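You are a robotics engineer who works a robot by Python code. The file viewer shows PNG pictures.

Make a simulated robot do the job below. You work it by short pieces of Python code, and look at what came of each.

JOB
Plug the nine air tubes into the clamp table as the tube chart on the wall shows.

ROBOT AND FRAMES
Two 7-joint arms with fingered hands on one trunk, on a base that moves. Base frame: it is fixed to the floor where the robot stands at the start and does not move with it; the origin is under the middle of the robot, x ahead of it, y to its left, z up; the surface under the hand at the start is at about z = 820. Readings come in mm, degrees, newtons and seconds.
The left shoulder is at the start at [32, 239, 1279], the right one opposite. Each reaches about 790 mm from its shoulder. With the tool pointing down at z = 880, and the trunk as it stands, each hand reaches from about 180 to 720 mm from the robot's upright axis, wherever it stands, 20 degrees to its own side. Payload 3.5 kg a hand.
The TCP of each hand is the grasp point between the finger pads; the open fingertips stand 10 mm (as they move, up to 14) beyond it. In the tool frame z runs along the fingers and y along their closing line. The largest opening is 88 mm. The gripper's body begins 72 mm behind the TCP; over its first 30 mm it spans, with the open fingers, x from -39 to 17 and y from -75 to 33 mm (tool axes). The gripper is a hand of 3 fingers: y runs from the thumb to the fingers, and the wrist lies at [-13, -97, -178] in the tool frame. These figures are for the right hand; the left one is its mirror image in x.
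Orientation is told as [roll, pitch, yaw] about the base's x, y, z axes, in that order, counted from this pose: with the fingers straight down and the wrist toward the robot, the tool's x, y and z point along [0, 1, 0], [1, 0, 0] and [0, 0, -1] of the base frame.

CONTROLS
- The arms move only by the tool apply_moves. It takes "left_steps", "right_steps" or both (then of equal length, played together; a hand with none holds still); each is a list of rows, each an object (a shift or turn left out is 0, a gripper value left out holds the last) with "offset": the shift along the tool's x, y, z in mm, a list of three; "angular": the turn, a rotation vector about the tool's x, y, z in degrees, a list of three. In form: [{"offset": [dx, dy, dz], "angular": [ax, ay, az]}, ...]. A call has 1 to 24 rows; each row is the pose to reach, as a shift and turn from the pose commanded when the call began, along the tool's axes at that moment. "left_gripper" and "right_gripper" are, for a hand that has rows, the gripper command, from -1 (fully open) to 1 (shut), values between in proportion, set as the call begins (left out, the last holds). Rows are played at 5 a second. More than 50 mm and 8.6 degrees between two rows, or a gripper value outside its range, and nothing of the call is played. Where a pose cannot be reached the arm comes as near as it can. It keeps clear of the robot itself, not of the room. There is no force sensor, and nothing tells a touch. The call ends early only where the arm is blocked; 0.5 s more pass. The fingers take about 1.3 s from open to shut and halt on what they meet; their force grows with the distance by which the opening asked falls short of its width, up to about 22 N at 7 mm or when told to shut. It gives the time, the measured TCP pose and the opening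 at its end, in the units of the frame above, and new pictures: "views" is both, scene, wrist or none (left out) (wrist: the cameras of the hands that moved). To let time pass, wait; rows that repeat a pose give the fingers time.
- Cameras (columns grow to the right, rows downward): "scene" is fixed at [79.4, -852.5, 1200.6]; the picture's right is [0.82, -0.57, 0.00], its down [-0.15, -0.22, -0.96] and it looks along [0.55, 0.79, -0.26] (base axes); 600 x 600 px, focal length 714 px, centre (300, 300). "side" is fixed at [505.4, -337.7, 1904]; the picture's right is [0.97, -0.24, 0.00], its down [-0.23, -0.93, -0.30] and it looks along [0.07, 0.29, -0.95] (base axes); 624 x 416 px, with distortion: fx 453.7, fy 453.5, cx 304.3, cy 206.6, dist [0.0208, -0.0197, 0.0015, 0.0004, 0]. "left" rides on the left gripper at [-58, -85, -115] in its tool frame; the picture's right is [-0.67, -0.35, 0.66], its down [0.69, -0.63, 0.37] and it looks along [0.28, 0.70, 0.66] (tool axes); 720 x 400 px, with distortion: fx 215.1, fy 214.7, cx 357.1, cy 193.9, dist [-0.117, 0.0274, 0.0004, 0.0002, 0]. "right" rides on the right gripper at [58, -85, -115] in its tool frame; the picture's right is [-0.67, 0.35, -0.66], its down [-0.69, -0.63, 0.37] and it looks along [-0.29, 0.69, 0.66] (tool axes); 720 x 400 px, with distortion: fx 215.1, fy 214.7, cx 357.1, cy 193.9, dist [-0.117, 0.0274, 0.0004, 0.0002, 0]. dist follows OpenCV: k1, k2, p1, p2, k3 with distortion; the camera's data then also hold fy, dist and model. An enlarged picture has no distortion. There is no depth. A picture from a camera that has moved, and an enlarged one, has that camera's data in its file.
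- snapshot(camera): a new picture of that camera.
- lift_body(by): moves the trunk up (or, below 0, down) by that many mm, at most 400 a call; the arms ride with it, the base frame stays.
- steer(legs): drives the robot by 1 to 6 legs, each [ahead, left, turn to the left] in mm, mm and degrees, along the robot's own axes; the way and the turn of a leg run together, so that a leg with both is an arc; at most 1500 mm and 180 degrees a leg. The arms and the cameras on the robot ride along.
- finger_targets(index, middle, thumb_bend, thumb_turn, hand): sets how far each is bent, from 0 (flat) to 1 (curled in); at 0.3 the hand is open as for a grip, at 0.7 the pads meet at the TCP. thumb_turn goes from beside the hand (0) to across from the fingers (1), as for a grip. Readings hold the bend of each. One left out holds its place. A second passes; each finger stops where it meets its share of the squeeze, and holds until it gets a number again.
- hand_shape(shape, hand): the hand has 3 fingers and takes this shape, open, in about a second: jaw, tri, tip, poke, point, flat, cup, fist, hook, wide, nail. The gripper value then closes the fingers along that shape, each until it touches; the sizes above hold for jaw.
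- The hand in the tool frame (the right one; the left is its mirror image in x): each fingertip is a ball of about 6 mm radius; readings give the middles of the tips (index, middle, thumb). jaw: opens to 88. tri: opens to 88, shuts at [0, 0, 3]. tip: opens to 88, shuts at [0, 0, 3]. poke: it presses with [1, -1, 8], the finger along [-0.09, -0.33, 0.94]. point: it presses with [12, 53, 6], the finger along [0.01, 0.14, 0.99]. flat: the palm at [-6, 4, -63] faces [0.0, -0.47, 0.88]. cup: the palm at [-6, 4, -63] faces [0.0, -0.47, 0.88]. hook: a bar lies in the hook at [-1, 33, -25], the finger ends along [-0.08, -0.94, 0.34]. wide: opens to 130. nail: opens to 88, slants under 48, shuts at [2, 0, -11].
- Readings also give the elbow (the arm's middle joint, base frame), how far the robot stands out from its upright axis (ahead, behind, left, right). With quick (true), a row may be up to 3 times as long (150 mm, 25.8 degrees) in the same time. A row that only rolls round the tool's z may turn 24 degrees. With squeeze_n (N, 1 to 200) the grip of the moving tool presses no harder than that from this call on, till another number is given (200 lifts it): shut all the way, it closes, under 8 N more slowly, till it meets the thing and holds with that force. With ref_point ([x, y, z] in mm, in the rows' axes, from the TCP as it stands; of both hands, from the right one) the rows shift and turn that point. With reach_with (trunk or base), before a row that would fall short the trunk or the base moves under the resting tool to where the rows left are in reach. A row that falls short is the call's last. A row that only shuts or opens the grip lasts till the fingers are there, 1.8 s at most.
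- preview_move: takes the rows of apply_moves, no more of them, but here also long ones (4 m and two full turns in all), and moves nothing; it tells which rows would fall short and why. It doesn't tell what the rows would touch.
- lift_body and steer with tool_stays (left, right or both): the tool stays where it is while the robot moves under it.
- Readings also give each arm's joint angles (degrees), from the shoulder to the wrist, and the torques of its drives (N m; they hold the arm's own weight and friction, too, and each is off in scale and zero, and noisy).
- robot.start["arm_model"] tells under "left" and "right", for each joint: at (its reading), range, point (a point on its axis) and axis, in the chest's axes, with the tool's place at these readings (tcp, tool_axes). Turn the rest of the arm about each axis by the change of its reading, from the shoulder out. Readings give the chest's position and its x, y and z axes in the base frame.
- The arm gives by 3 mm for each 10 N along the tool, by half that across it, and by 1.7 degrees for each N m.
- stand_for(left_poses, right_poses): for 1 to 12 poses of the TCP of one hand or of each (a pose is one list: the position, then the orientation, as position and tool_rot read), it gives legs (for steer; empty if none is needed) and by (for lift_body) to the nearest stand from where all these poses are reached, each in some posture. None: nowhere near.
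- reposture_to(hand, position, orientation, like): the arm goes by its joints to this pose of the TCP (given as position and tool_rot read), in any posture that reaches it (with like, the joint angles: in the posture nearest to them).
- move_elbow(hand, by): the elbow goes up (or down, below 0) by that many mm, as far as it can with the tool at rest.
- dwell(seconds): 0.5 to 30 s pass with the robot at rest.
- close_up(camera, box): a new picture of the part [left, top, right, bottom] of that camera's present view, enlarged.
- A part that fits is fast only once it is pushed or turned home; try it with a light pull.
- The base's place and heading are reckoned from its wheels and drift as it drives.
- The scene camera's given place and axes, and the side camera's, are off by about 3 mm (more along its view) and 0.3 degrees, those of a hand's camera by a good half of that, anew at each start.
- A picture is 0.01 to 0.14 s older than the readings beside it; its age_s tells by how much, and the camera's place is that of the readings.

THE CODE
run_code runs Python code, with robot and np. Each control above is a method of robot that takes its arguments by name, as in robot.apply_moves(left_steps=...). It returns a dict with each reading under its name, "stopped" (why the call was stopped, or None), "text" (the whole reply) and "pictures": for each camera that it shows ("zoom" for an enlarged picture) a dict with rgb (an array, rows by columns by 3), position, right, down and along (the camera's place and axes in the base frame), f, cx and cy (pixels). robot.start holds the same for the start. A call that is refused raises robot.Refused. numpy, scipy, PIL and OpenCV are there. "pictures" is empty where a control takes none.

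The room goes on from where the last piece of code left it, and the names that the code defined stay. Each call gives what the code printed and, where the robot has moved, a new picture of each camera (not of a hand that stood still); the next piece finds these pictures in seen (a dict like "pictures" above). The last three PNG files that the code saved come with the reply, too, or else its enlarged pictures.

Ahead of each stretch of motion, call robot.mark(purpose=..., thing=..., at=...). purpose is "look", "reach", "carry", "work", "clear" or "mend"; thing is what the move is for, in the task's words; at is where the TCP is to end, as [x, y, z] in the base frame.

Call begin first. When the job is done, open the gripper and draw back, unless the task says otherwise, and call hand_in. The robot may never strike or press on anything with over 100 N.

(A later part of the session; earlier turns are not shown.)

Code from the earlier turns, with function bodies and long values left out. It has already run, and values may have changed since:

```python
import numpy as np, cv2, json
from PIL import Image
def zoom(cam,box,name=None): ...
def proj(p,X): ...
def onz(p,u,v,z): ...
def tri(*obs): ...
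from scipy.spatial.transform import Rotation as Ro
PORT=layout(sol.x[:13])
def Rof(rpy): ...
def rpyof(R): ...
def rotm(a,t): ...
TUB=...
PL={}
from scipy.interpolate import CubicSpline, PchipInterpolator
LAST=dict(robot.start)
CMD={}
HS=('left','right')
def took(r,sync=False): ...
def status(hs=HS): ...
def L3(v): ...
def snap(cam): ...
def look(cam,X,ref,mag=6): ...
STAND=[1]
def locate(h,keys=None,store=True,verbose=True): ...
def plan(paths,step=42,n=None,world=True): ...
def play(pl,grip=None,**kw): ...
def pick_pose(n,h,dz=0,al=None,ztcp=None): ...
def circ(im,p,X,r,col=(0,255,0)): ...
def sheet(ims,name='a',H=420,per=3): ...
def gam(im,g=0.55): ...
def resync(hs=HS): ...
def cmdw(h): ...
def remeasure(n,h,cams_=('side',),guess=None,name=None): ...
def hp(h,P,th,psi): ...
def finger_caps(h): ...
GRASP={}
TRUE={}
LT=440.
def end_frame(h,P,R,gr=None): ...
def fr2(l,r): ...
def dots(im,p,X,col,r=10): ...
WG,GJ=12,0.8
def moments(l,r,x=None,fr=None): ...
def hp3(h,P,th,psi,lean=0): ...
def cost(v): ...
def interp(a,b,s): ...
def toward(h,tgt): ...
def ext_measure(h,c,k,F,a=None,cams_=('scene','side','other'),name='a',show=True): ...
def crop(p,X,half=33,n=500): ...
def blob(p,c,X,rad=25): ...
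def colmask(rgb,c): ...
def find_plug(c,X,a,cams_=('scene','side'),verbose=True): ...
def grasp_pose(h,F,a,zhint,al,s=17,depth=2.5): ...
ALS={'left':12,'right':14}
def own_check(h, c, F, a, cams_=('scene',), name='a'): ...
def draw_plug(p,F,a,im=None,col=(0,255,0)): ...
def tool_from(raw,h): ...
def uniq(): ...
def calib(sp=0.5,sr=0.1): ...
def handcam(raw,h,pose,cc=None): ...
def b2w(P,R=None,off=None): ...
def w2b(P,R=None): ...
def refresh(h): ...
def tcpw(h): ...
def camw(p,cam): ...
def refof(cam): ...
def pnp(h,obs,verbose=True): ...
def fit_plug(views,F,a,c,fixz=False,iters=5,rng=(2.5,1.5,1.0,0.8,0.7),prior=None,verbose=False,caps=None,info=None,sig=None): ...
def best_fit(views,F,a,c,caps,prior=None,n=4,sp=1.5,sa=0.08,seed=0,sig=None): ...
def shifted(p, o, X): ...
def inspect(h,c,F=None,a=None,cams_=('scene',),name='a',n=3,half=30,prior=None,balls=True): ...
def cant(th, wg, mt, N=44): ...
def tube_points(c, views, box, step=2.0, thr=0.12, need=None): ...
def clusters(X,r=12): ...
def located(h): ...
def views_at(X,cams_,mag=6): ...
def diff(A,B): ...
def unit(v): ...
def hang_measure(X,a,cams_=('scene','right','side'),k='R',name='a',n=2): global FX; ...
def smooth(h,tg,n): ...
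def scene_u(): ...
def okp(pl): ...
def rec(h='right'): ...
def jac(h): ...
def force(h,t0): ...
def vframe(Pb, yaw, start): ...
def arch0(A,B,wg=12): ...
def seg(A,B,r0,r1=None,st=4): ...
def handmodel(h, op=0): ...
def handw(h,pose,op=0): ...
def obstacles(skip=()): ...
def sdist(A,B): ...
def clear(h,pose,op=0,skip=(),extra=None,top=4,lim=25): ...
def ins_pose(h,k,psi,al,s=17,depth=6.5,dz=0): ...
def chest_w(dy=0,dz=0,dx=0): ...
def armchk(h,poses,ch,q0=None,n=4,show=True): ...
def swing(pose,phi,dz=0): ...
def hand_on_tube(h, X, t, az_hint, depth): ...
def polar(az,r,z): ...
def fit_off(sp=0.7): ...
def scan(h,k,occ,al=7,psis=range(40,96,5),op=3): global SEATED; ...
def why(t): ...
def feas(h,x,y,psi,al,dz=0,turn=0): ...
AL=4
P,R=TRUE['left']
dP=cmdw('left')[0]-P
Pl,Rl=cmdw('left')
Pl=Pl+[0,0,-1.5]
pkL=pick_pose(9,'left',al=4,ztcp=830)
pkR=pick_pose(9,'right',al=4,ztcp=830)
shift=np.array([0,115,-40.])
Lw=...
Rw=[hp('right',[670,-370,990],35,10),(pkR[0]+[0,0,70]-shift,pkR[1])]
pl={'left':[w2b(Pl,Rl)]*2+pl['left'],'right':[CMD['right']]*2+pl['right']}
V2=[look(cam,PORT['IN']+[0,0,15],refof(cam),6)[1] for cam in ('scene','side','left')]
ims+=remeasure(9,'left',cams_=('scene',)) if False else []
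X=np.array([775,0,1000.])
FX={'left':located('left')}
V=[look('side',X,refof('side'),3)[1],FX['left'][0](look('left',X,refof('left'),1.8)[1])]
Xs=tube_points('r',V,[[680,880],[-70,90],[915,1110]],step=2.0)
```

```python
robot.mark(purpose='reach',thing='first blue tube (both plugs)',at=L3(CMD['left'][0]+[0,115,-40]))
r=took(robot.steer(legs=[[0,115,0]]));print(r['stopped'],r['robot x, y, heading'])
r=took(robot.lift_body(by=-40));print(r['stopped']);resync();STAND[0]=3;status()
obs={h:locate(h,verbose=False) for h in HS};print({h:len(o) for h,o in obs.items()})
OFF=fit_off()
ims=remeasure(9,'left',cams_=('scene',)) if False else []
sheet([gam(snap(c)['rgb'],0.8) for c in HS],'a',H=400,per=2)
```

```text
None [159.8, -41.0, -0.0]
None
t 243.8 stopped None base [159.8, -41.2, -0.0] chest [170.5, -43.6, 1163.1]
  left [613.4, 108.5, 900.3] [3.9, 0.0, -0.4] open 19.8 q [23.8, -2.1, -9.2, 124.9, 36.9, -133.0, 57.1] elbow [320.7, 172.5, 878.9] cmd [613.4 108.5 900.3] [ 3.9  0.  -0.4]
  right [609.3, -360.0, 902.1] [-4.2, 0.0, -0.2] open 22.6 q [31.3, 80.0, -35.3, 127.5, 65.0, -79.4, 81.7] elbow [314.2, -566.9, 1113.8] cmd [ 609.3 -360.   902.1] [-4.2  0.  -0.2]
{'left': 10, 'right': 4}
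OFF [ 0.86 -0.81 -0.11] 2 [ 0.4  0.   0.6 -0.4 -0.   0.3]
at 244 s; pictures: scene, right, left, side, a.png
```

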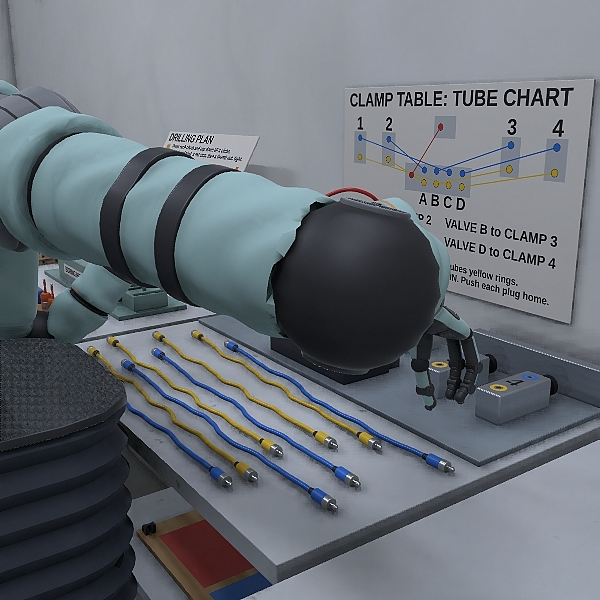

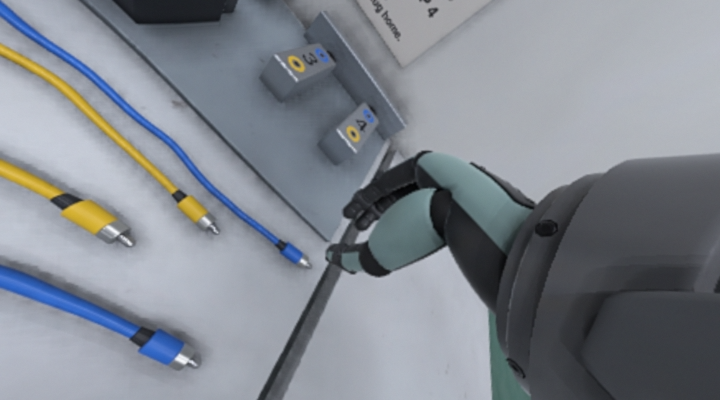

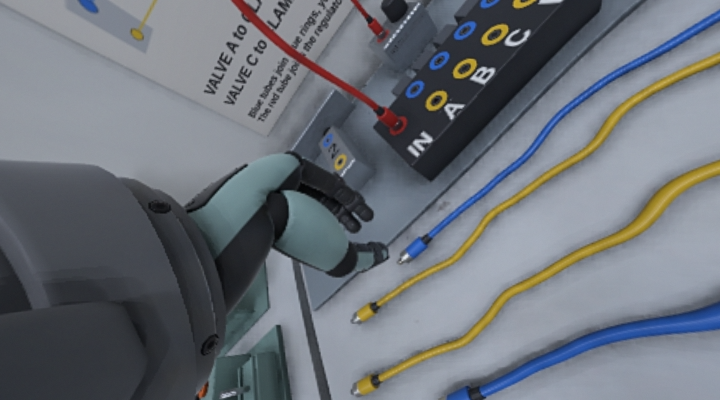

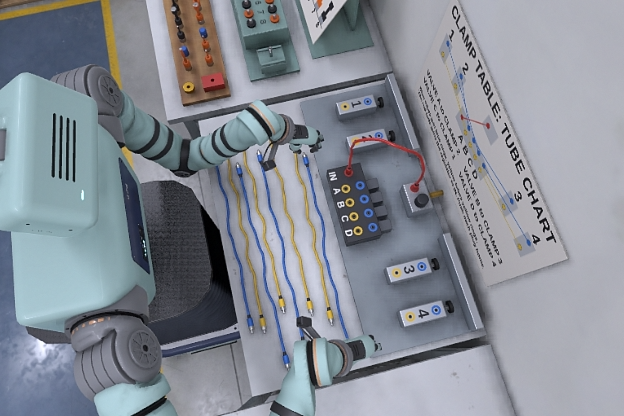

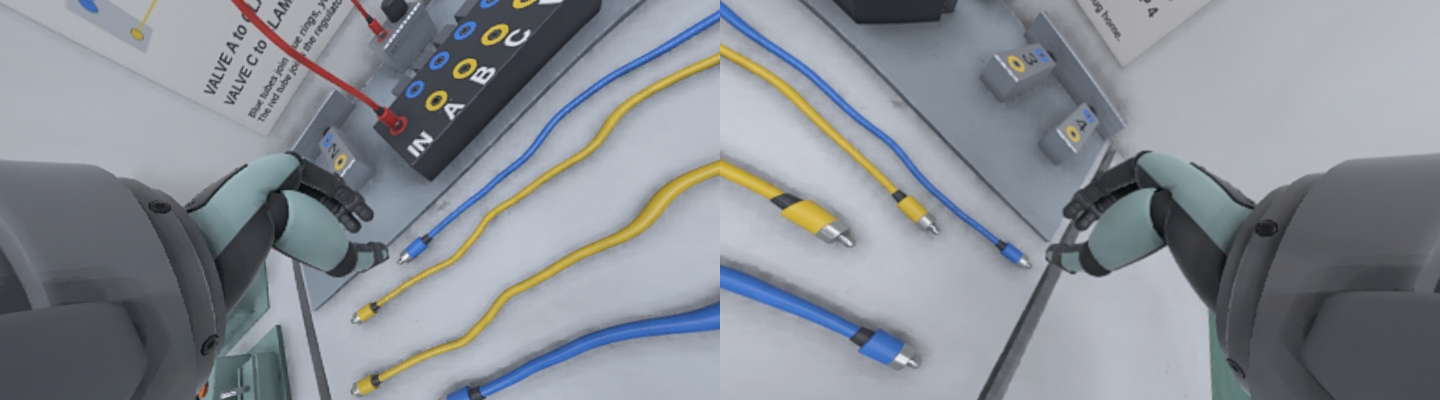

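```python
def footprint(h,n,op,fix,yaw_extra=0):
    F,a=PL[n,h];cen=F+17*a;p=fix(look(h,cen,refof(h),3)[1]);s=0.15;N=560
    xs=cen[0]+(N/2-np.arange(N))*s;ys=cen[1]+(N/2-np.arange(N))*s;G=np.stack(np.meshgrid(xs,ys,indexing='ij'),-1).reshape(-1,2)
    uv=proj(p,np.c_[G,np.full(len(G),823.)]).reshape(N,N,2).astype(np.float32);im=cv2.remap(gam(p['rgb'],0.8),uv[...,0],uv[...,1],cv2.INTER_LINEAR)
    A,nm=handw(h,pick_pose(n,h,al=AL,ztcp=831),op)
    for x,y,z,r in A:
        d=max(0,z-825.5)
        if d<r: cv2.circle(im,(int(N/2-(y-cen[1])/s),int(N/2-(x-cen[0])/s)),int(np.sqrt(r*r-d*d)/s),(255,0,255),1)
    return im
def handmeasure(n,h,fix):
    F,a=PL[n,h];p=fix(look(h,F+17*a,refof(h),6)[1]);F2,a2=fit_plug([p],F,a,TUB[n][0],fixz=True,verbose=True)
    print(n,h,'hand-cam minus known',(F2+17*a2-F-17*a).round(2),'yaw %.1f vs %.1f'%(np.degrees(np.arctan(-a2[0]/a2[1])),np.degrees(np.arctan(-a[0]/a[1]))));return F2,a2,draw_plug(crop(p,F2+15*a2,35,560),F2,a2)
ims=[];HM={}
for h in HS:
    fix,k=located(h);print(h,k,'TRUE-cmd',(TRUE[h][0]-cmdw(h)[0]).round(1));F2,a2,im=handmeasure(9,h,fix);HM[h]=(F2,a2);ims+=[im,footprint(h,9,7,fix)]
sheet(ims,'a',H=560,per=2)
```

```text
left 10 TRUE-cmd [ 1.4 -0.   0.4]
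   n [45] med 0.07 off [0. 0.]
9 left hand-cam minus known [ 0.3  -0.67 -0.  ] yaw -0.4 vs -0.6
right 4 TRUE-cmd [-0.6  0.   0.2]
   n [45] med 0.05 off [-0.  0.]
9 right hand-cam minus known [0.09 0.13 0.  ] yaw 3.5 vs 3.6
at 244 s; pictures: a.png
```

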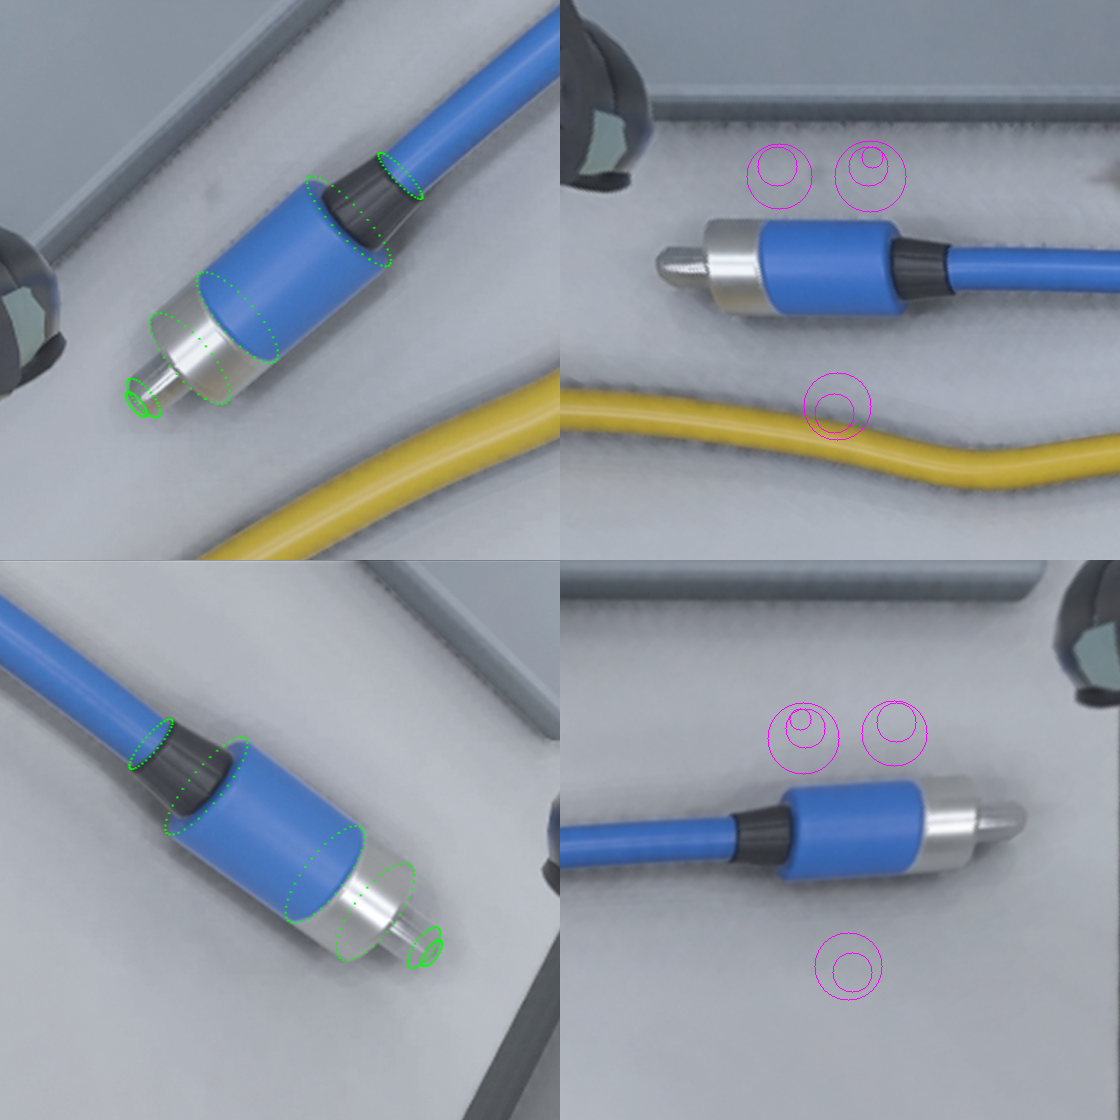

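```python
NS=44
def kv_int(x,r0,R0_,wg,kold,lam,gj=GJ):
    x=np.atleast_2d(x);B=len(x);r=np.zeros((B,3));Rm=np.repeat(R0_[None],B,0);n=x[:,:3].copy();m=x[:,3:].copy();h=1/NS;pts=[r.copy()];K=[];S=np.array([1,1,1/gj])
    def kap(m,Rm,i): return (np.einsum('bji,bj->bi',Rm,m)*S+lam*kold[i])/(1+lam)
    for i in range(NS):
        t=Rm[:,:,2];Rh=Rm@Ro.from_rotvec(kap(m,Rm,i)*h/2).as_matrix();th=Rh[:,:,2]
        nh=n+[0,0,wg*h/2];mh=m-np.cross(t,n)*h/2;k=kap(mh,Rh,i);K.append(k[0])
        Rm=Rm@Ro.from_rotvec(k*h).as_matrix();r=r+th*h;m=m-np.cross(th,nh)*h;n=n+[0,0,wg*h];pts.append(r.copy())
    return r0+np.stack(pts,1)*LT,Rm,m,np.array(K)
def kv_solve(x,fa,fb,wg,kold,lam):
    for it in range(30):
        X=np.vstack([x,x+1e-4*np.eye(6)]);P,Rm,m,K=kv_int(X,*fa,wg,kold,lam)
        E=np.hstack([(P[:,-1]-fb[0])/LT,Ro.from_matrix(Rm@fb[1].T).as_rotvec()*0.3]);e=E[0]
        if np.linalg.norm(e)<1e-4: break
        J=(E[1:]-e).T/1e-4;dx=-np.linalg.solve(J.T@J+1e-14*np.eye(6),J.T@e);s=max(1,np.linalg.norm(dx[:3])/(15*(1+lam)),np.linalg.norm(dx[3:])/(1.5*(1+lam)));x=x+dx/s
    return x,P[0],m[0],K,np.linalg.norm(e)
# pinned (zero end moment) span against end angle, with gravity
from scipy.optimize import brentq
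def half(th,Pc,wg=12,N=200):
    t=np.radians(th);m=0;x=z=0;h=0.5/N
    for i in range(N):
        s=(i+.5)*h;V=wg*(0.5-s);t2=t+m*h/2;x+=np.cos(t2)*h;z+=np.sin(t2)*h;dm=(V*np.cos(t2)-Pc*np.sin(t2))*h;t+=(m+dm/2)*h;m+=dm
    return t,2*x,z
ZM=[]
for th in (15,20,30,45,60,75,90,100):
    Ps=np.linspace(5,60,56);v=[half(th,p)[0] for p in Ps];i=next(i for i in range(55) if v[i]>0>=v[i+1]);p=brentq(lambda p:half(th,p)[0],Ps[i],Ps[i+1]);ZM.append((th,half(th,p)[1],p));print(th,round(p,1),np.round(half(th,p)[1:],3))
```

```text
15 27.5 [0.98 0.09]
20 23.2 [0.97 0.11]
30 18.7 [0.93 0.16]
45 15.8 [0.85 0.23]
60 14.6 [0.74 0.3 ]
75 14.2 [0.61 0.34]
90 14.5 [0.46 0.38]
100 15.1 [0.36 0.39]
at 244 s; pictures: none, as the robot has not moved
```

```python
ZMt=np.array([0,5,10]+[z[0] for z in ZM]);ZMs=np.array([1,0.998,0.992]+[z[1] for z in ZM]);zms=PchipInterpolator(ZMt,ZMs)
def nom_gr(h,al=4,s=17,depth=6.5):
    sx=1 if h=='right' else -1;al=np.radians(al);a=np.array([sx*np.cos(al),0,-np.sin(al)]);return np.array([0,-0.8,depth])-a*s,a
def pose_from(h,B,a,yw,gr):
    Ft,at=gr;yt=unit(np.array([0,1.,0])-at*at[1]);yw=unit(yw-a*(yw@a))
    R=np.stack([a,yw,np.cross(a,yw)],1)@np.stack([at,yt,np.cross(at,yt)],1).T;return B-R@(Ft+34*at),R
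def arch_pose(h,cen,phi,span,th,spin,gr,dz=0):
    sg=1 if h=='left' else -1;ph=np.radians(phi);nrm=np.array([np.cos(ph),np.sin(ph),0]);u=sg*np.array([-np.sin(ph),np.cos(ph),0])
    a=-u*np.cos(np.radians(th))+[0,0,np.sin(np.radians(th))]
    return pose_from(h,cen+u*span/2+[0,0,sg*dz/2],a,rotm(a,np.radians(sg*spin))@nrm,gr)
def chord(BL,BR):
    d=BL-BR;return (BL+BR)/2,np.degrees(np.arctan2(-d[0],d[1])),np.hypot(d[0],d[1])
def arch_path(start,gr,ends,psis,N=24,via=None):
    # start: world poses on the table; ends: list of (u,FL,FR) upright plug places; psis: final hand angles
    B0={h:start[h][0]+start[h][1]@(gr[h][0]+34*gr[h][1]) for h in HS};c0,ph0,sp0=chord(B0['left'],B0['right'])
    ch=[(u,)+chord(np.array(FL,float)+[0,0,34],np.array(FR,float)+[0,0,34])+(FL[2]-FR[2],) for u,FL,FR in ends];u1,c1,ph1,sp1,_=ch[0];phE=ch[-1][2]
    spin={'left':psis['left']-phE,'right':psis['right']+phE};com=(spin['left']+spin['right'])/2
    th=PchipInterpolator(np.array([0,.14,.3,.5,.75,1])*u1,[0,7,21,44,73,90])
    uu=[0,.14*u1,.3*u1,.55*u1]+[c[0] for c in ch]
    cx=[c0,c0+[0,0,17],c0+(c1-c0)*[0.02,0.08,0]+[0,0,50],c0+(c1-c0)*[0.25,0.42,0.72]]+[c[1] for c in ch]
    cen=PchipInterpolator(uu,np.array(cx),axis=0);phi=PchipInterpolator(uu,[ph0,ph0,ph0,ph0+(ph1-ph0)*0.25]+[c[2] for c in ch]);dzf=PchipInterpolator(uu,[0,0,0,0]+[c[4] for c in ch])
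    spf=PchipInterpolator([0,.6*u1]+[c[0] for c in ch],[0,0]+[c[3]-0.46*sp0 for c in ch])
    fc=PchipInterpolator(np.array([0,.1,.3,.6,1.01])*u1,[0,0.02,0.42,0.95,1]);out={h:[] for h in HS}
    for i in range(1,N+1):
        u=i/N;t=float(th(min(u,u1)));sp=sp0*float(zms(t))+float(spf(u));w=max(0,1-u/(0.35*u1));fd=np.clip((u-0.25*u1)/(1-0.25*u1),0,1);fd=fd*fd*(3-2*fd)
        for h in HS:
            P,R=arch_pose(h,cen(u),float(phi(u)),sp,t,com*float(fc(min(u,u1*1.01)))+(spin[h]-com)*fd,gr[h],float(dzf(u)))
            Pz,Rz=arch_pose(h,c0,ph0,sp0,0,0,gr[h]);Bt=gr[h][0]+34*gr[h][1]
            R2=R@Ro.from_rotvec(Ro.from_matrix(Rz.T@start[h][1]).as_rotvec()*w).as_matrix();out[h].append((P+R@Bt-R2@Bt+(B0[h]-Pz-Rz@Bt)*w,R2))
    return out
def simulate(path,gr,tau,i0=3,dt=0.2,hold=0,state=None):
    fr=[(end_frame('left',*l,gr['left']),end_frame('right',*r,gr['right'])) for l,r in zip(path['left'],path['right'])];fr+= [fr[-1]]*hold;out=[]
    if state is None:
        d=fr[i0][1][0]-fr[i0][0][0];x=np.r_[10.5*unit(d)*-1,0,0,0];K=np.zeros((NS,3))
        LT0=np.linalg.norm(d);x,P,mB,K,e=kv_solve(x,*fr[i0],0,K,0)
        for wg in (3,6,9,12): x,P,mB,K,e=kv_solve(x,*fr[i0],wg,K,0)
        out=[None]*(i0+1);rng_=range(i0+1,len(fr))
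    else: x,K=state;rng_=range(len(fr))
    for i in rng_:
        x,P,mB,K,e=kv_solve(x,*fr[i],12,K,tau/dt);j=min(i,len(path['left'])-1)
        out.append(dict(P=P,mL=path['left'][j][1].T@x[3:],mR=-path['right'][j][1].T@mB,e=e,f=np.linalg.norm(x[:3]),state=(x,K)))
    return out
def steps(path):
    return {h:(round(max(np.linalg.norm(b[0]-a[0]) for a,b in zip(p,p[1:])),1),round(max(np.degrees(Ro.from_matrix(b[1]@a[1].T).magnitude()) for a,b in zip(p,p[1:])),1)) for h,p in path.items()}
gr={h:nom_gr(h) for h in HS};start={h:pick_pose(9,h,al=4,ztcp=832.4) for h in HS}
LT=437.0
ends=[(0.74,[762,150,930],[700,-38,930]),(0.87,[802,118,916],[724,-4,916]),(1,PORT['2b']+[0,0,20],PORT['Ab']+[0,0,20])]
path=arch_path(start,gr,ends,{'left':38,'right':40},N=32);print(steps(path))
S0_=simulate(path,gr,0);S2=simulate(path,gr,2.0,hold=10)
redS=obstacles()['tube red']
for i in range(0,32,2):
    o,o2=S0_[i+1],S2[i+1];l,r=path['left'][i+1],path['right'][i+1]
    s='%2d %s %s '%(i+1,l[0].round(0),r[0].round(0))
    if o: s+='el L%s R%s | kv L%s R%s f%.0f e%.0e red %.0f'%(o['mL'].round(1),o['mR'].round(1),o2['mL'].round(1),o2['mR'].round(1),o2['f'],max(o['e'],o2['e']),sdist(np.c_[o['P'],np.full(45,3)],redS)[0])
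    print(s,clear('left',l,top=1,lim=15),clear('right',r,top=1,lim=15))
```

```text
{'left': (np.float64(16.4), np.float64(6.6)), 'right': (np.float64(24.7), np.float64(6.0))}
 1 [618. 110. 840.] [ 603. -361.  840.]  [(9.0, 'index', 'table')] [(9.1, 'index', 'table')]
 3 [617. 110. 852.] [ 603. -359.  852.]  [] []
 5 [618. 114. 867.] [ 603. -349.  868.] el L[-0.   0.   0.1] R[-0. -0. -0.] | kv L[ 0.7 -2.7  2.7] R[ 0.7  2.8 -4.2] f114 e3e-06 red 87 [] []
 7 [620. 121. 883.] [ 604. -330.  883.] el L[0. 0. 0.] R[-0. -0. -0.] | kv L[ 1.  -2.4  1.5] R[ 0.7  2.3 -2.5] f66 e4e-05 red 82 [] []
 9 [632. 131. 898.] [ 607. -300.  898.] el L[0.1 0.  0. ] R[-0.1 -0.   0. ] | kv L[ 1.4 -2.5  1.3] R[ 0.8  2.2 -1.3] f49 e2e-05 red 70 [] []
11 [648. 141. 911.] [ 613. -262.  912.] el L[ 0.1 -0.   0. ] R[-0.1 -0.   0. ] | kv L[ 1.7 -2.   0.8] R[ 0.7  1.5 -0.7] f37 e8e-06 red 57 [] []
13 [664. 144. 920.] [ 622. -222.  920.] el L[ 0.2 -0.   0.1] R[-0.2 -0.   0.1] | kv L[ 1.7 -1.5  0.6] R[ 0.3  0.8 -0.2] f31 e6e-07 red 49 [] []
15 [681. 148. 928.] [ 635. -176.  928.] el L[ 0.3 -0.1  0.1] R[-0.3 -0.1  0.1] | kv L[ 1.6 -1.   0.6] R[-0.2  0.2  0.2] f26 e1e-07 red 48 [] []
17 [701. 155. 936.] [ 651. -131.  936.] el L[ 0.4 -0.1  0.1] R[-0.4 -0.1  0.2] | kv L[ 1.7 -1.   0.5] R[-0.4  0.1  0.5] f23 e6e-05 red 54 [] []
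19 [721. 161. 942.] [668. -92. 942.] el L[ 0.5 -0.2  0.1] R[-0.5 -0.1  0.2] | kv L[ 1.7 -1.1  0.5] R[-0.6  0.1  0.7] f22 e2e-05 red 57 [] []
21 [742. 161. 946.] [685. -61. 946.] el L[ 0.6 -0.3  0.1] R[-0.6 -0.   0.3] | kv L[ 1.8 -1.1  0.4] R[-0.7  0.2  0.9] f22 e4e-05 red 50 [] []
23 [762. 155. 947.] [699. -44. 947.] el L[ 0.7 -0.4  0.1] R[-0.7  0.   0.4] | kv L[ 1.8 -1.3 -0. ] R[-0.8  0.6  1.1] f22 e5e-07 red 41 [] []
25 [787. 137. 942.] [711. -24. 942.] el L[ 0.8 -0.9 -0.7] R[-0.7  1.   0.8] | kv L[ 2.6 -3.9 -6.1] R[-0.3  7.2  2.4] f46 e8e-05 red 28 [] []
27 [799. 124. 933.] [720. -10. 933.] el L[ 0.9 -1.2 -1.3] R[-0.8  1.6  1. ] | kv L[ 1.9 -2.4 -3.1] R[-0.4  3.9  1.6] f32 e2e-06 red 17 [] []
29 [803. 122. 921.] [721.  -8. 921.] el L[ 1.  -1.3 -1.4] R[-0.8  1.7  1. ] | kv L[ 1.6 -1.7 -1.5] R[-0.5  2.1  1.2] f24 e8e-05 red 10 [] []
31 [804. 120. 905.] [721.  -8. 905.] el L[ 1.  -1.3 -1.4] R[-0.8  1.7  1. ] | kv L[ 1.5 -1.4 -1.4] R[-0.4  1.9  1. ] f23 e9e-06 red 1 [] []
at 244 s; pictures: none, as the robot has not moved
```

```python
for h in HS: PL[9,h]=(0.5*(PL[9,h][0]+HM[h][0]),unit(PL[9,h][1]+HM[h][1]))
robot.mark(purpose='reach',thing='first blue tube (both plugs)',at=L3(pick_pose(9,'left',al=4,ztcp=830)[0]))
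r=took(robot.move_elbow(hand='left',by=70));print(r['stopped'],r['left_elbow'])
for h in HS: located(h)
tg={h:toward(h,pick_pose(9,h,al=4,ztcp=833.5)) for h in HS}
pl=plan({h:[(tg[h][0]+[0,0,22],tg[h][1]),tg[h]] for h in HS},step=20);print(okp(pl))
play(pl);status()
def at_table(n,name='a'):
    ims=[];out={}
    for h in HS:
        F,a=PL[n,h];fix,k=located(h);P,R=TRUE[h];p=fix(look(h,F+17*a,refof(h),6)[1])
        Pm,Rm=tcpw(h);caps=[(P+R@Rm.T@(A-Pm),P+R@Rm.T@(B-Pm),r) for A,B,r in finger_caps(h)]
        F2,a2=fit_plug([p],F,a,TUB[n][0],fixz=True,caps=caps);Ft,at=R.T@(F2-P),R.T@a2;s0=-Ft[0]/at[0];out[h]=(F2,a2)
        print(h,k,'TCP',P.round(1),'plug moved',(F2+17*a2-F-17*a).round(1),'s %.1f'%s0,'yz',(Ft+at*s0)[1:].round(1),'side %.1f'%np.degrees(at[1]),'open',LAST[h+'_opening'],LAST[h+'_fingertips'])
        q=crop(p,F2+15*a2,35,560);im=draw_plug(q,F2,a2)
        for t in P+np.array(LAST[h+'_fingertips'])@R.T: circ(im,q,t,5.6,(255,0,255))
        ims.append(im)
    if name: sheet(ims,name,H=560)
    return out
HM=at_table(9)
```

```text
None [387.2, 326.9, 946.0]
(True, 'every row is in reach')
t 246.7 stopped None base [159.8, -41.2, -0.0] chest [169.6, -44.1, 1163.0]
  left [616.0, 109.3, 834.3] [4.0, 0.1, -0.3] open 19.8 q [31.2, 34.7, -38.0, 119.8, 48.6, -112.2, 88.4] elbow [361.3, 339.1, 936.8] cmd [614.58 108.59 834.17] [ 3.84 -0.08 -0.49]
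  right [604.1, -359.4, 833.4] [-4.0, 0.3, 3.6] open 22.6 q [24.6, 74.2, -38.5, 122.0, 52.5, -69.6, 74.8] elbow [303.9, -556.4, 1073.4] cmd [ 603.47 -361.07  834.45] [-4.09 -0.01  3.61]
left 5 TCP [618.  108.7 834.5] plug moved [ 0.1 -0.4  0. ] s 16.5 yz [-0.2  8.6] side 0.1 open 19.8 [[-4.8, 15.3, 3.2], [8.9, 16.4, 3.5], [-0.1, -16.9, 2.8]]
right 4 TCP [ 604.5 -361.2  833.6] plug moved [ 0.2 -0.1  0. ] s 15.8 yz [-0.6  7.7] side -0.1 open 22.6 [[4.8, 17.5, 2.9], [-8.6, 16.9, 2.7], [0.4, -17.9, 2.9]]
at 247 s; pictures: scene, right, left, side, a.png
```

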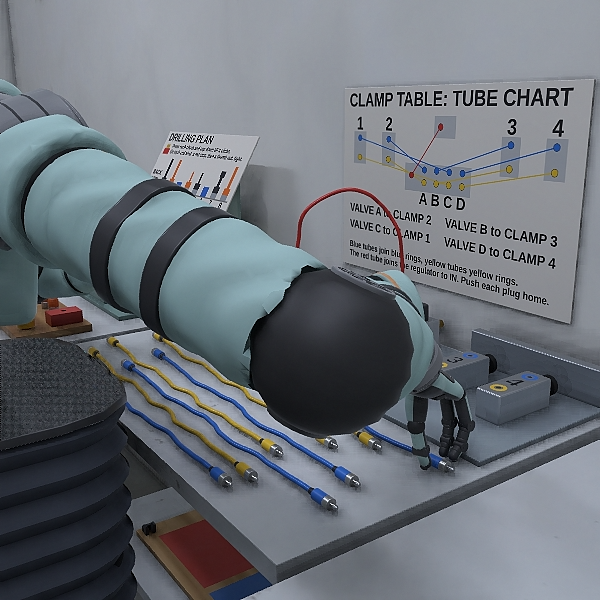

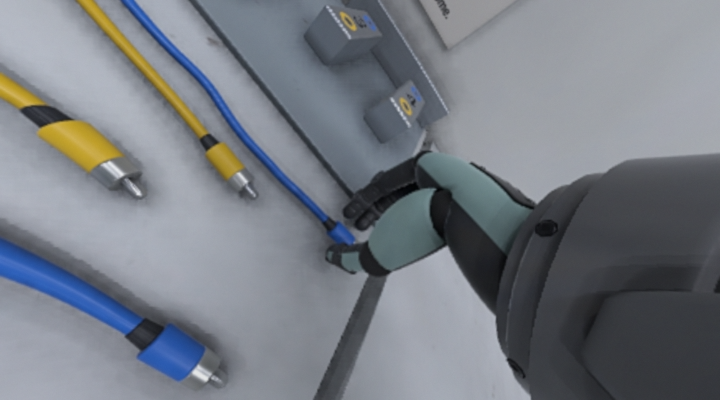

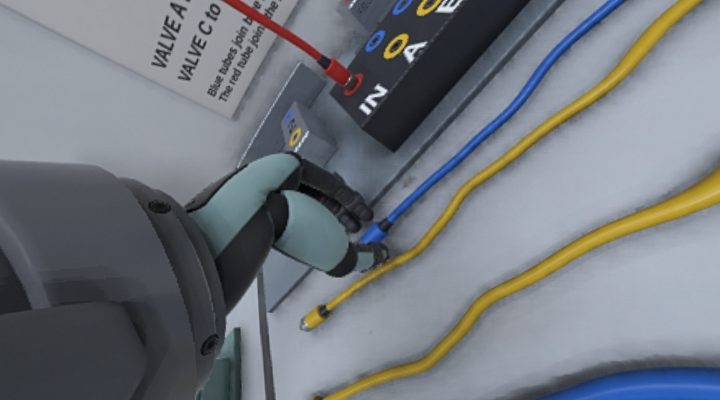

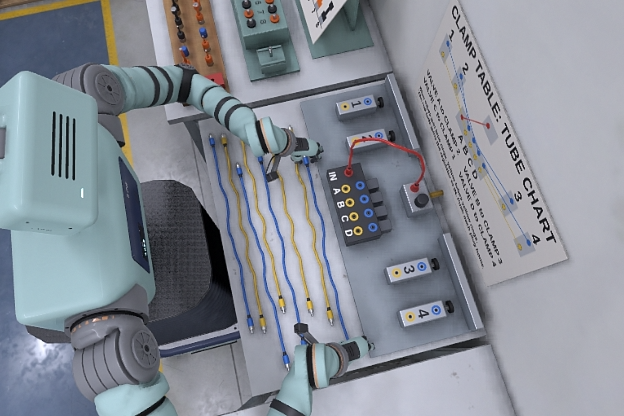

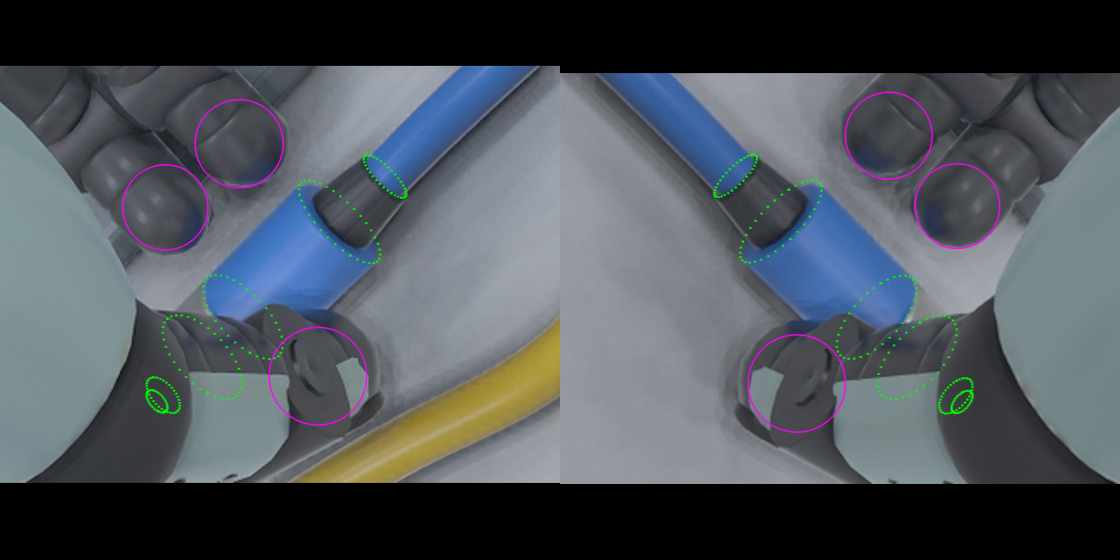

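```python
def pick_target(n,h,FA,z=829.9,s=17.3):
    F,a=FA;sg=1 if h=='left' else -1;yaw=np.degrees(np.arctan(-a[0]/a[1]));R=Rof([sg*AL,0,yaw]);P=F+a*s-6.5*R[:,2]+0.4*R[:,1];P[2]=z;return toward(h,(P,R))
tg={h:pick_target(9,h,HM[h]) for h in HS}
play({h:[w2b(tg[h][0]+[0,0,2],tg[h][1]),w2b(*tg[h])] for h in HS})
play({h:[CMD[h]] for h in HS},grip={h:1 for h in HS},squeeze_n=5)
H5=at_table(9,None)
play({h:[CMD[h]] for h in HS},grip={h:1 for h in HS},squeeze_n=10)
H10=at_table(9)
```

```text
left 5 TCP [618.7 108.6 830.4] plug moved [ 0.7 -0.2  0. ] s 16.9 yz [-0.3  4.5] side 1.5 open 8.0 [[-4.4, 10.3, 3.0], [10.1, 9.7, 4.4], [0.4, -10.8, 2.9]]
right 4 TCP [ 603.8 -359.5  830.7] plug moved [-0.2 -0.2  0. ] s 17.9 yz [-0.3  4.8] side 0.8 open 8.1 [[5.5, 9.8, 3.9], [-8.8, 11.1, 2.7], [-0.2, -11.2, 3.2]]
left 5 TCP [618.4 108.5 829.8] plug moved [ 0.5 -0.6  0. ] s 16.8 yz [-0.2  3.9] side 2.0 open 8.9 [[-5.2, 9.9, 2.6], [9.4, 10.2, 3.2], [0.5, -9.6, 2.4]]
right 4 TCP [ 603.8 -359.5  830.8] plug moved [ 0.5 -0.3  0. ] s 17.9 yz [0.3 4.9] side -2.8 open 8.0 [[5.6, 8.9, 4.5], [-8.3, 10.4, 3.4], [-0.2, -11.2, 3.2]]
at 249 s; pictures: scene, right, left, side, a.png
```

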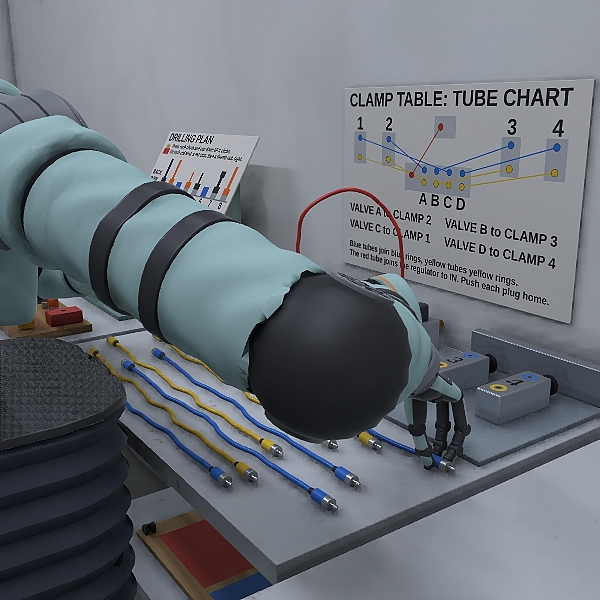

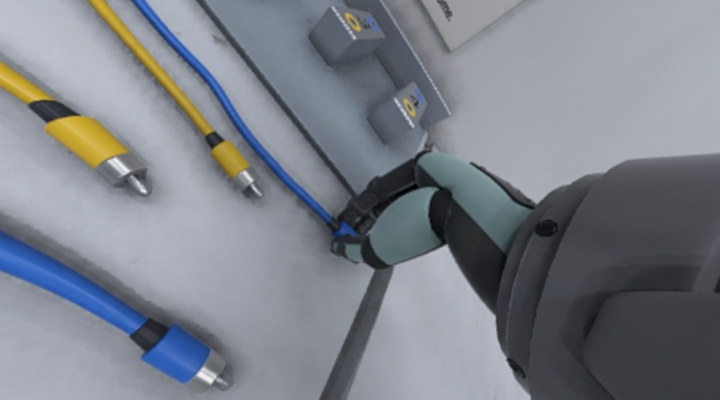

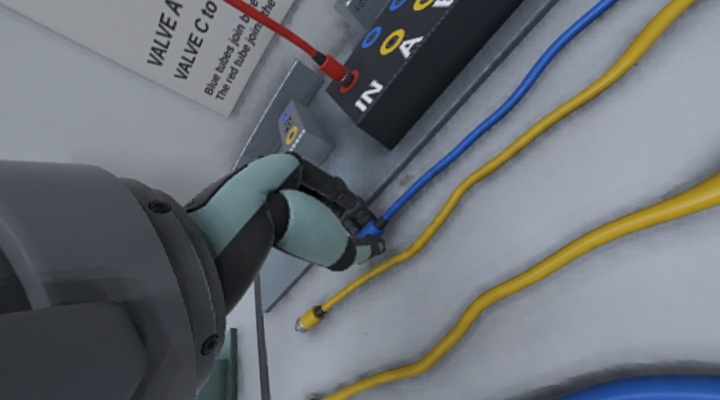

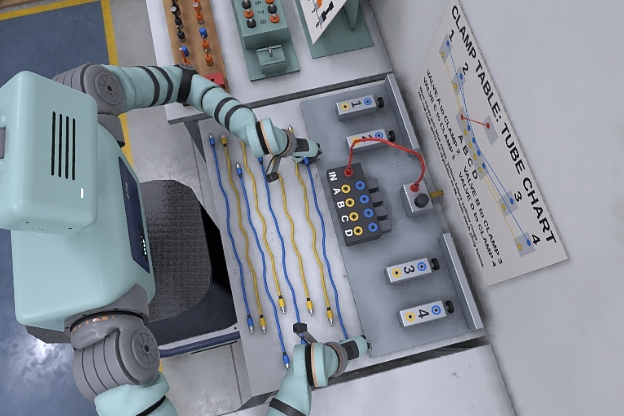

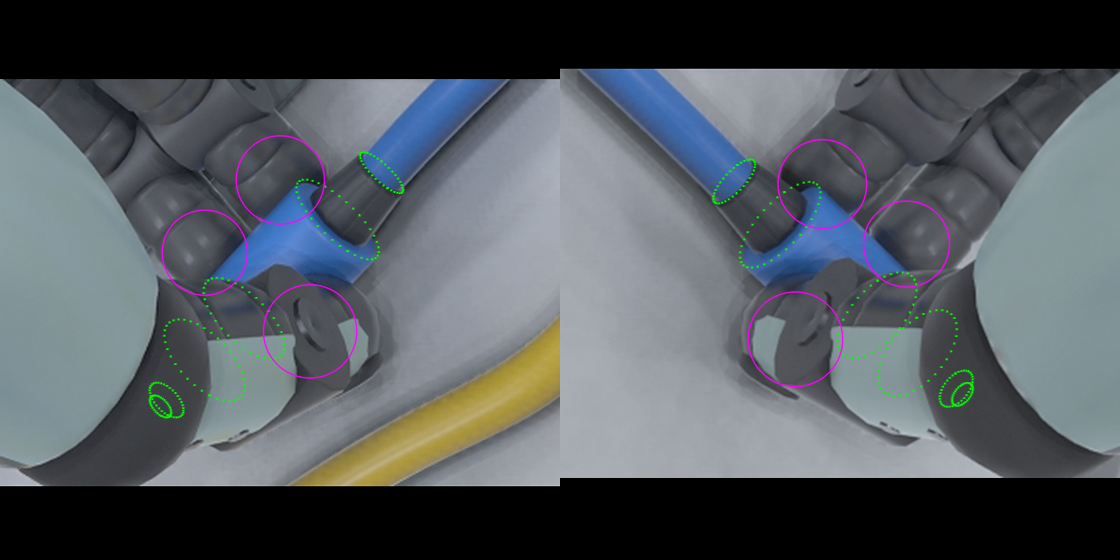

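```python
def set_grasp(HH):
    for h in HS:
        P,R=TRUE[h];F,a=HH[h];at=R.T@a;at[1]=0;at=unit(at);M=R.T@(F+17*a-P);GRASP[h]=(M-17*at,at);ALS[h]=float(np.degrees(np.arcsin(-at[2])))
def to_cmd(path,off):
    return {h:[w2b(P+off[h][0],R@off[h][1]) for P,R in ps] for h,ps in path.items()}
def offsets(): return {h:(cmdw(h)[0]-TRUE[h][0],TRUE[h][1].T@cmdw(h)[1]) for h in HS}
set_grasp(H10);gr={h:GRASP[h] for h in HS};start={h:TRUE[h] for h in HS};off=offsets();print(ALS,{h:off[h][0] for h in HS})
ends=[(0.76,[772,138,930],[702,-28,930]),(0.88,[803,117,914],[724,-4,914]),(1,PORT['2b']+[0,0,20],PORT['Ab']+[0,0,20])]
path=arch_path(start,gr,ends,{'left':38,'right':40},N=32);print(steps(path))
S0_=simulate(path,gr,0)
for i in range(5,32,3): print(i,S0_[i]['mL'].round(1),S0_[i]['mR'].round(1),round(sdist(np.c_[S0_[i]['P'],np.full(45,3)],redS)[0]),clear('left',path['left'][i],top=1,lim=15),clear('right',path['right'][i],top=1,lim=15))
pc=to_cmd(path,off);o=okp(pc);print(o)
def own_grip(h,c,show=None):
    # plug in the hand from the hand's own camera alone, with the last grip as a weak prior
    refresh(h);P,R=tcpw(h);Ft,at=GRASP[h];F,a=P+R@Ft,R@at;p=look(h,F+20*a,refof(h),6)[1];P,R=tcpw(h);p=handcam(p,h,(P,R));F,a=P+R@Ft,R@at
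    pr=lambda F2,a2:[((R.T@(F2+17*a2-P))[1]-(Ft+17*at)[1])/0.6,((R.T@a2)[1]-at[1])/0.04]
    sc_,F2,a2,nn,inf=best_fit([p],F,a,c,finger_caps(h),prior=pr,n=2);Ft2,at2=R.T@(F2-P),R.T@a2;s0=-Ft2[0]/at2[0]
    print('  ',h,'score %.0f/%d'%(sc_,nn),'s %.1f'%s0,'yz',(Ft2+at2*s0)[1:].round(1),'alpha %.1f side %.1f'%(np.degrees(np.arcsin(-at2[2])),np.degrees(np.arcsin(at2[1]))),'open',LAST[h+'_opening'])
    return (Ft2,at2),draw_plug(crop(p,F2+18*a2,30,500),F2,a2)
if o[0]:
    robot.mark(purpose='carry',thing='blue tube to valve A and clamp 2',at=L3(pc['right'][-1][0]))
    play({h:pc[h][:11] for h in HS});status()
    sheet([own_grip(h,'b')[1] for h in HS],'a',H=500)
```

```text
{'left': 3.9116729994108526, 'right': 4.21289717097777} {'left': array([-2.52, -1.23, -0.65]), 'right': array([-0.32, -0.77, -0.49])}
{'left': (np.float64(12.9), np.float64(6.4)), 'right': (np.float64(24.6), np.float64(5.8))}
5 [-0.  -0.2  0.1] [-0.   0.2 -0. ] 86 [] []
8 [ 0.  -0.1 -0. ] [-0.   0.1  0. ] 77 [] []
11 [ 0.1 -0.1 -0. ] [-0.1  0.   0.1] 55 [] []
14 [ 0.3 -0.1  0. ] [-0.3  0.   0.1] 42 [] []
17 [ 0.4 -0.2  0. ] [-0.4  0.1  0.2] 48 [] []
20 [ 0.6 -0.4 -0.1] [-0.5  0.2  0.4] 55 [] []
23 [ 0.7 -0.6 -0.3] [-0.7  0.5  0.6] 42 [] []
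26 [ 0.9 -1.1 -1.1] [-0.7  1.4  0.9] 22 [] []
29 [ 1.  -1.3 -1.4] [-0.8  1.7  1. ] 10 [] []
(True, 'every row is in reach')
t 251.9 stopped None base [159.8, -41.2, -0.0] chest [169.3, -42.6, 1162.4]
  left [639.5, 133.8, 900.6] [-39.3, -25.4, 17.3] open 7.0 q [7.9, 40.8, -22.4, 127.1, 11.0, -49.8, 91.4] elbow [246.1, 385.5, 921.8] cmd [638.44 131.25 900.78] [-39.39 -25.14  17.31]
  right [607.2, -283.0, 904.2] [37.3, -20.1, -21.5] open 8.0 q [-0.2, 53.5, -15.7, 133.2, 17.4, -52.4, 100.5] elbow [211.8, -521.4, 973.3] cmd [ 608.07 -284.45  902.33] [ 37.36 -20.18 -21.74]
   left score 2/3 s 18.9 yz [-0.2 -0.2] alpha 6.3 side 0.1 open 7.0
   right score 2/3 s 19.2 yz [0.4 0.9] alpha 10.2 side 0.1 open 8.0
at 254 s; pictures: scene, right, left, side, a.png
```

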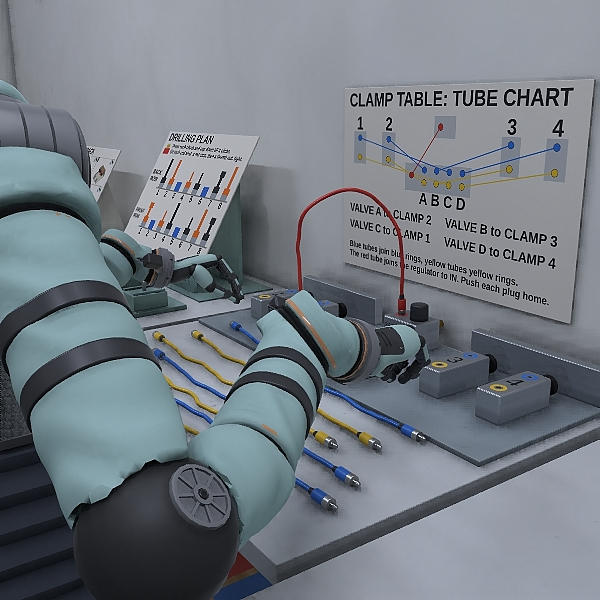

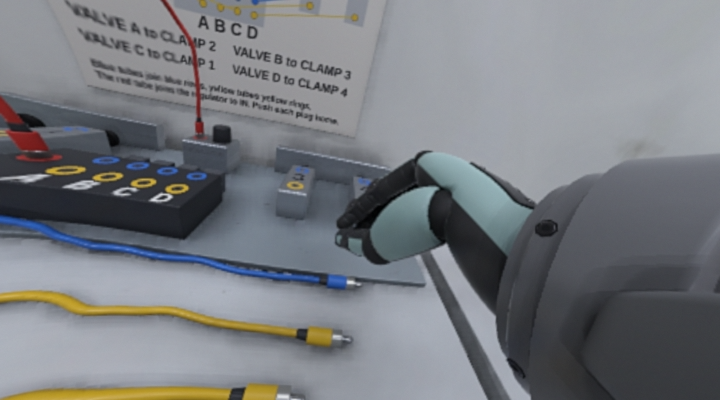

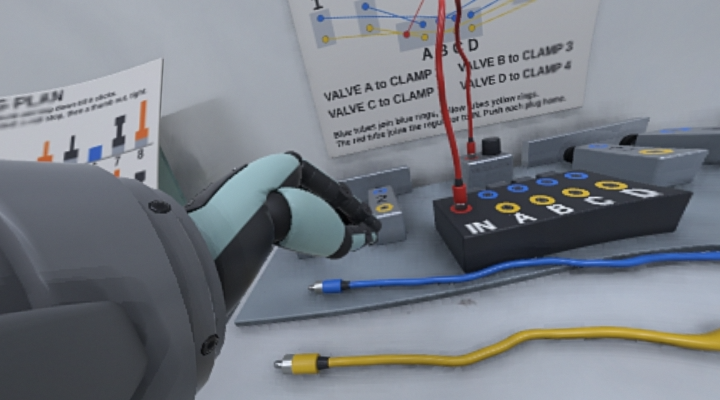

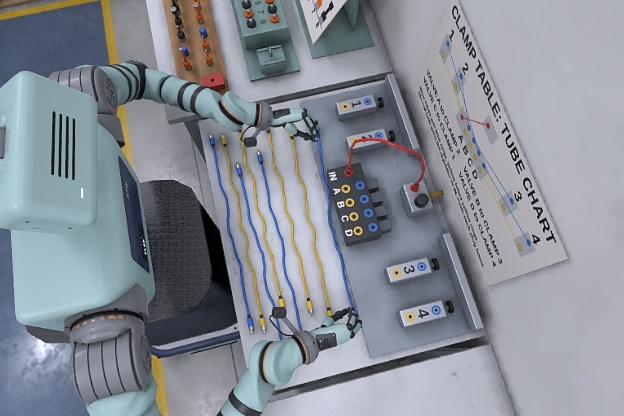

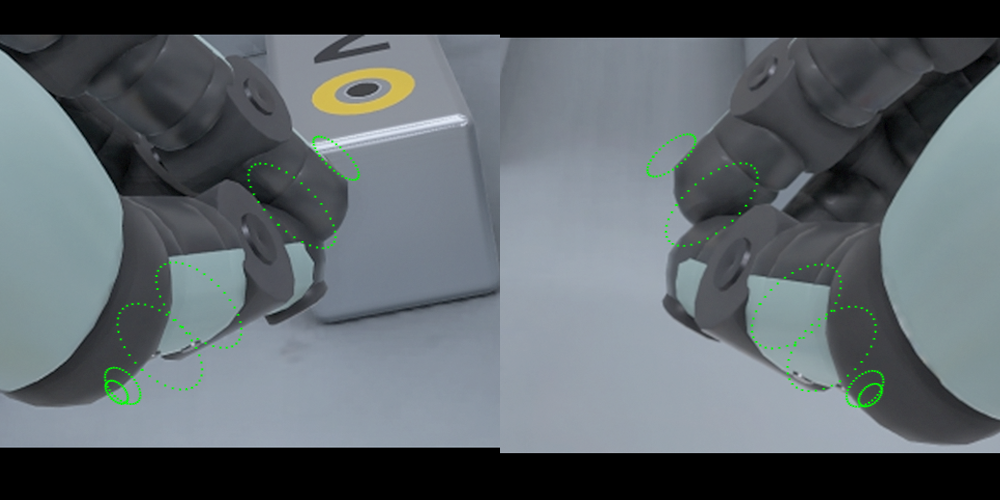

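```python
took(robot.dwell(seconds=0.5));status()
FX={h:located(h) for h in HS}
rl,rr=refof('left'),refof('right')
XL=onz(rl,331,287,830);XR=onz(rr,338,282,827);print(XL,XR,tri((rl,331,287),(refof('scene'),238,327)),tri((rr,338,282),(refof('scene'),409,432)))
XL=tri((rl,331,287),(refof('scene'),238,327))[0];XR=tri((rr,338,282),(refof('scene'),409,432))[0]
ims=[];NEW={}
for h,X in (('left',XL),('right',XR)):
    V=views_at(X,(h,'scene'),5);a0=np.array([0,-1. if h=='left' else 1.,0])
    sc_,F,a,nn,inf=best_fit(V,X-17*a0,a0,'b',None,n=3,sig=[0.2]*2);print(h,'%.0f/%d'%(sc_,nn),F,a,'mid',F+17*a);NEW[h]=(F,a)
    ims+=[draw_plug(crop(p,F+15*a,45,500),F,a) for p in V]
sheet(ims,'a',H=500,per=2)
Image.fromarray(gam(zoom('side',[270,100,420,370])['rgb'],0.8)).save('b.png')
```

```text
t 254.6 stopped None base [159.8, -41.2, -0.0] chest [169.3, -42.8, 1162.3]
  left [640.0, 132.7, 900.2] [-39.3, -25.4, 17.3] open 0.2 q [7.8, 40.7, -22.4, 127.2, 10.9, -49.9, 91.4] elbow [245.9, 384.4, 921.1] cmd [638.44 131.25 900.78] [-39.39 -25.14  17.31]
  right [607.3, -283.4, 904.5] [37.5, -20.3, -21.7] open 0.0 q [-0.4, 53.5, -15.5, 133.2, 17.3, -52.0, 100.5] elbow [211.1, -520.7, 969.9] cmd [ 608.07 -284.45  902.33] [ 37.36 -20.18 -21.74]
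[670.53 182.46 830.  ] [ 632.58 -291.13  827.  ] (array([670.56, 182.21, 830.86]), [0.67, 0.67]) (array([ 631.19, -290.76,  827.15]), [0.96, 0.96])
left 69/90 [668.15 195.75 833.62] [-0.12 -0.99  0.01] mid [666.14 178.87 833.73]
right 68/84 [ 632.61 -306.4   825.84] [ 0.  1. -0.] mid [ 632.63 -289.4   825.79]
at 284 s; pictures: scene, side, a.png, b.png
```

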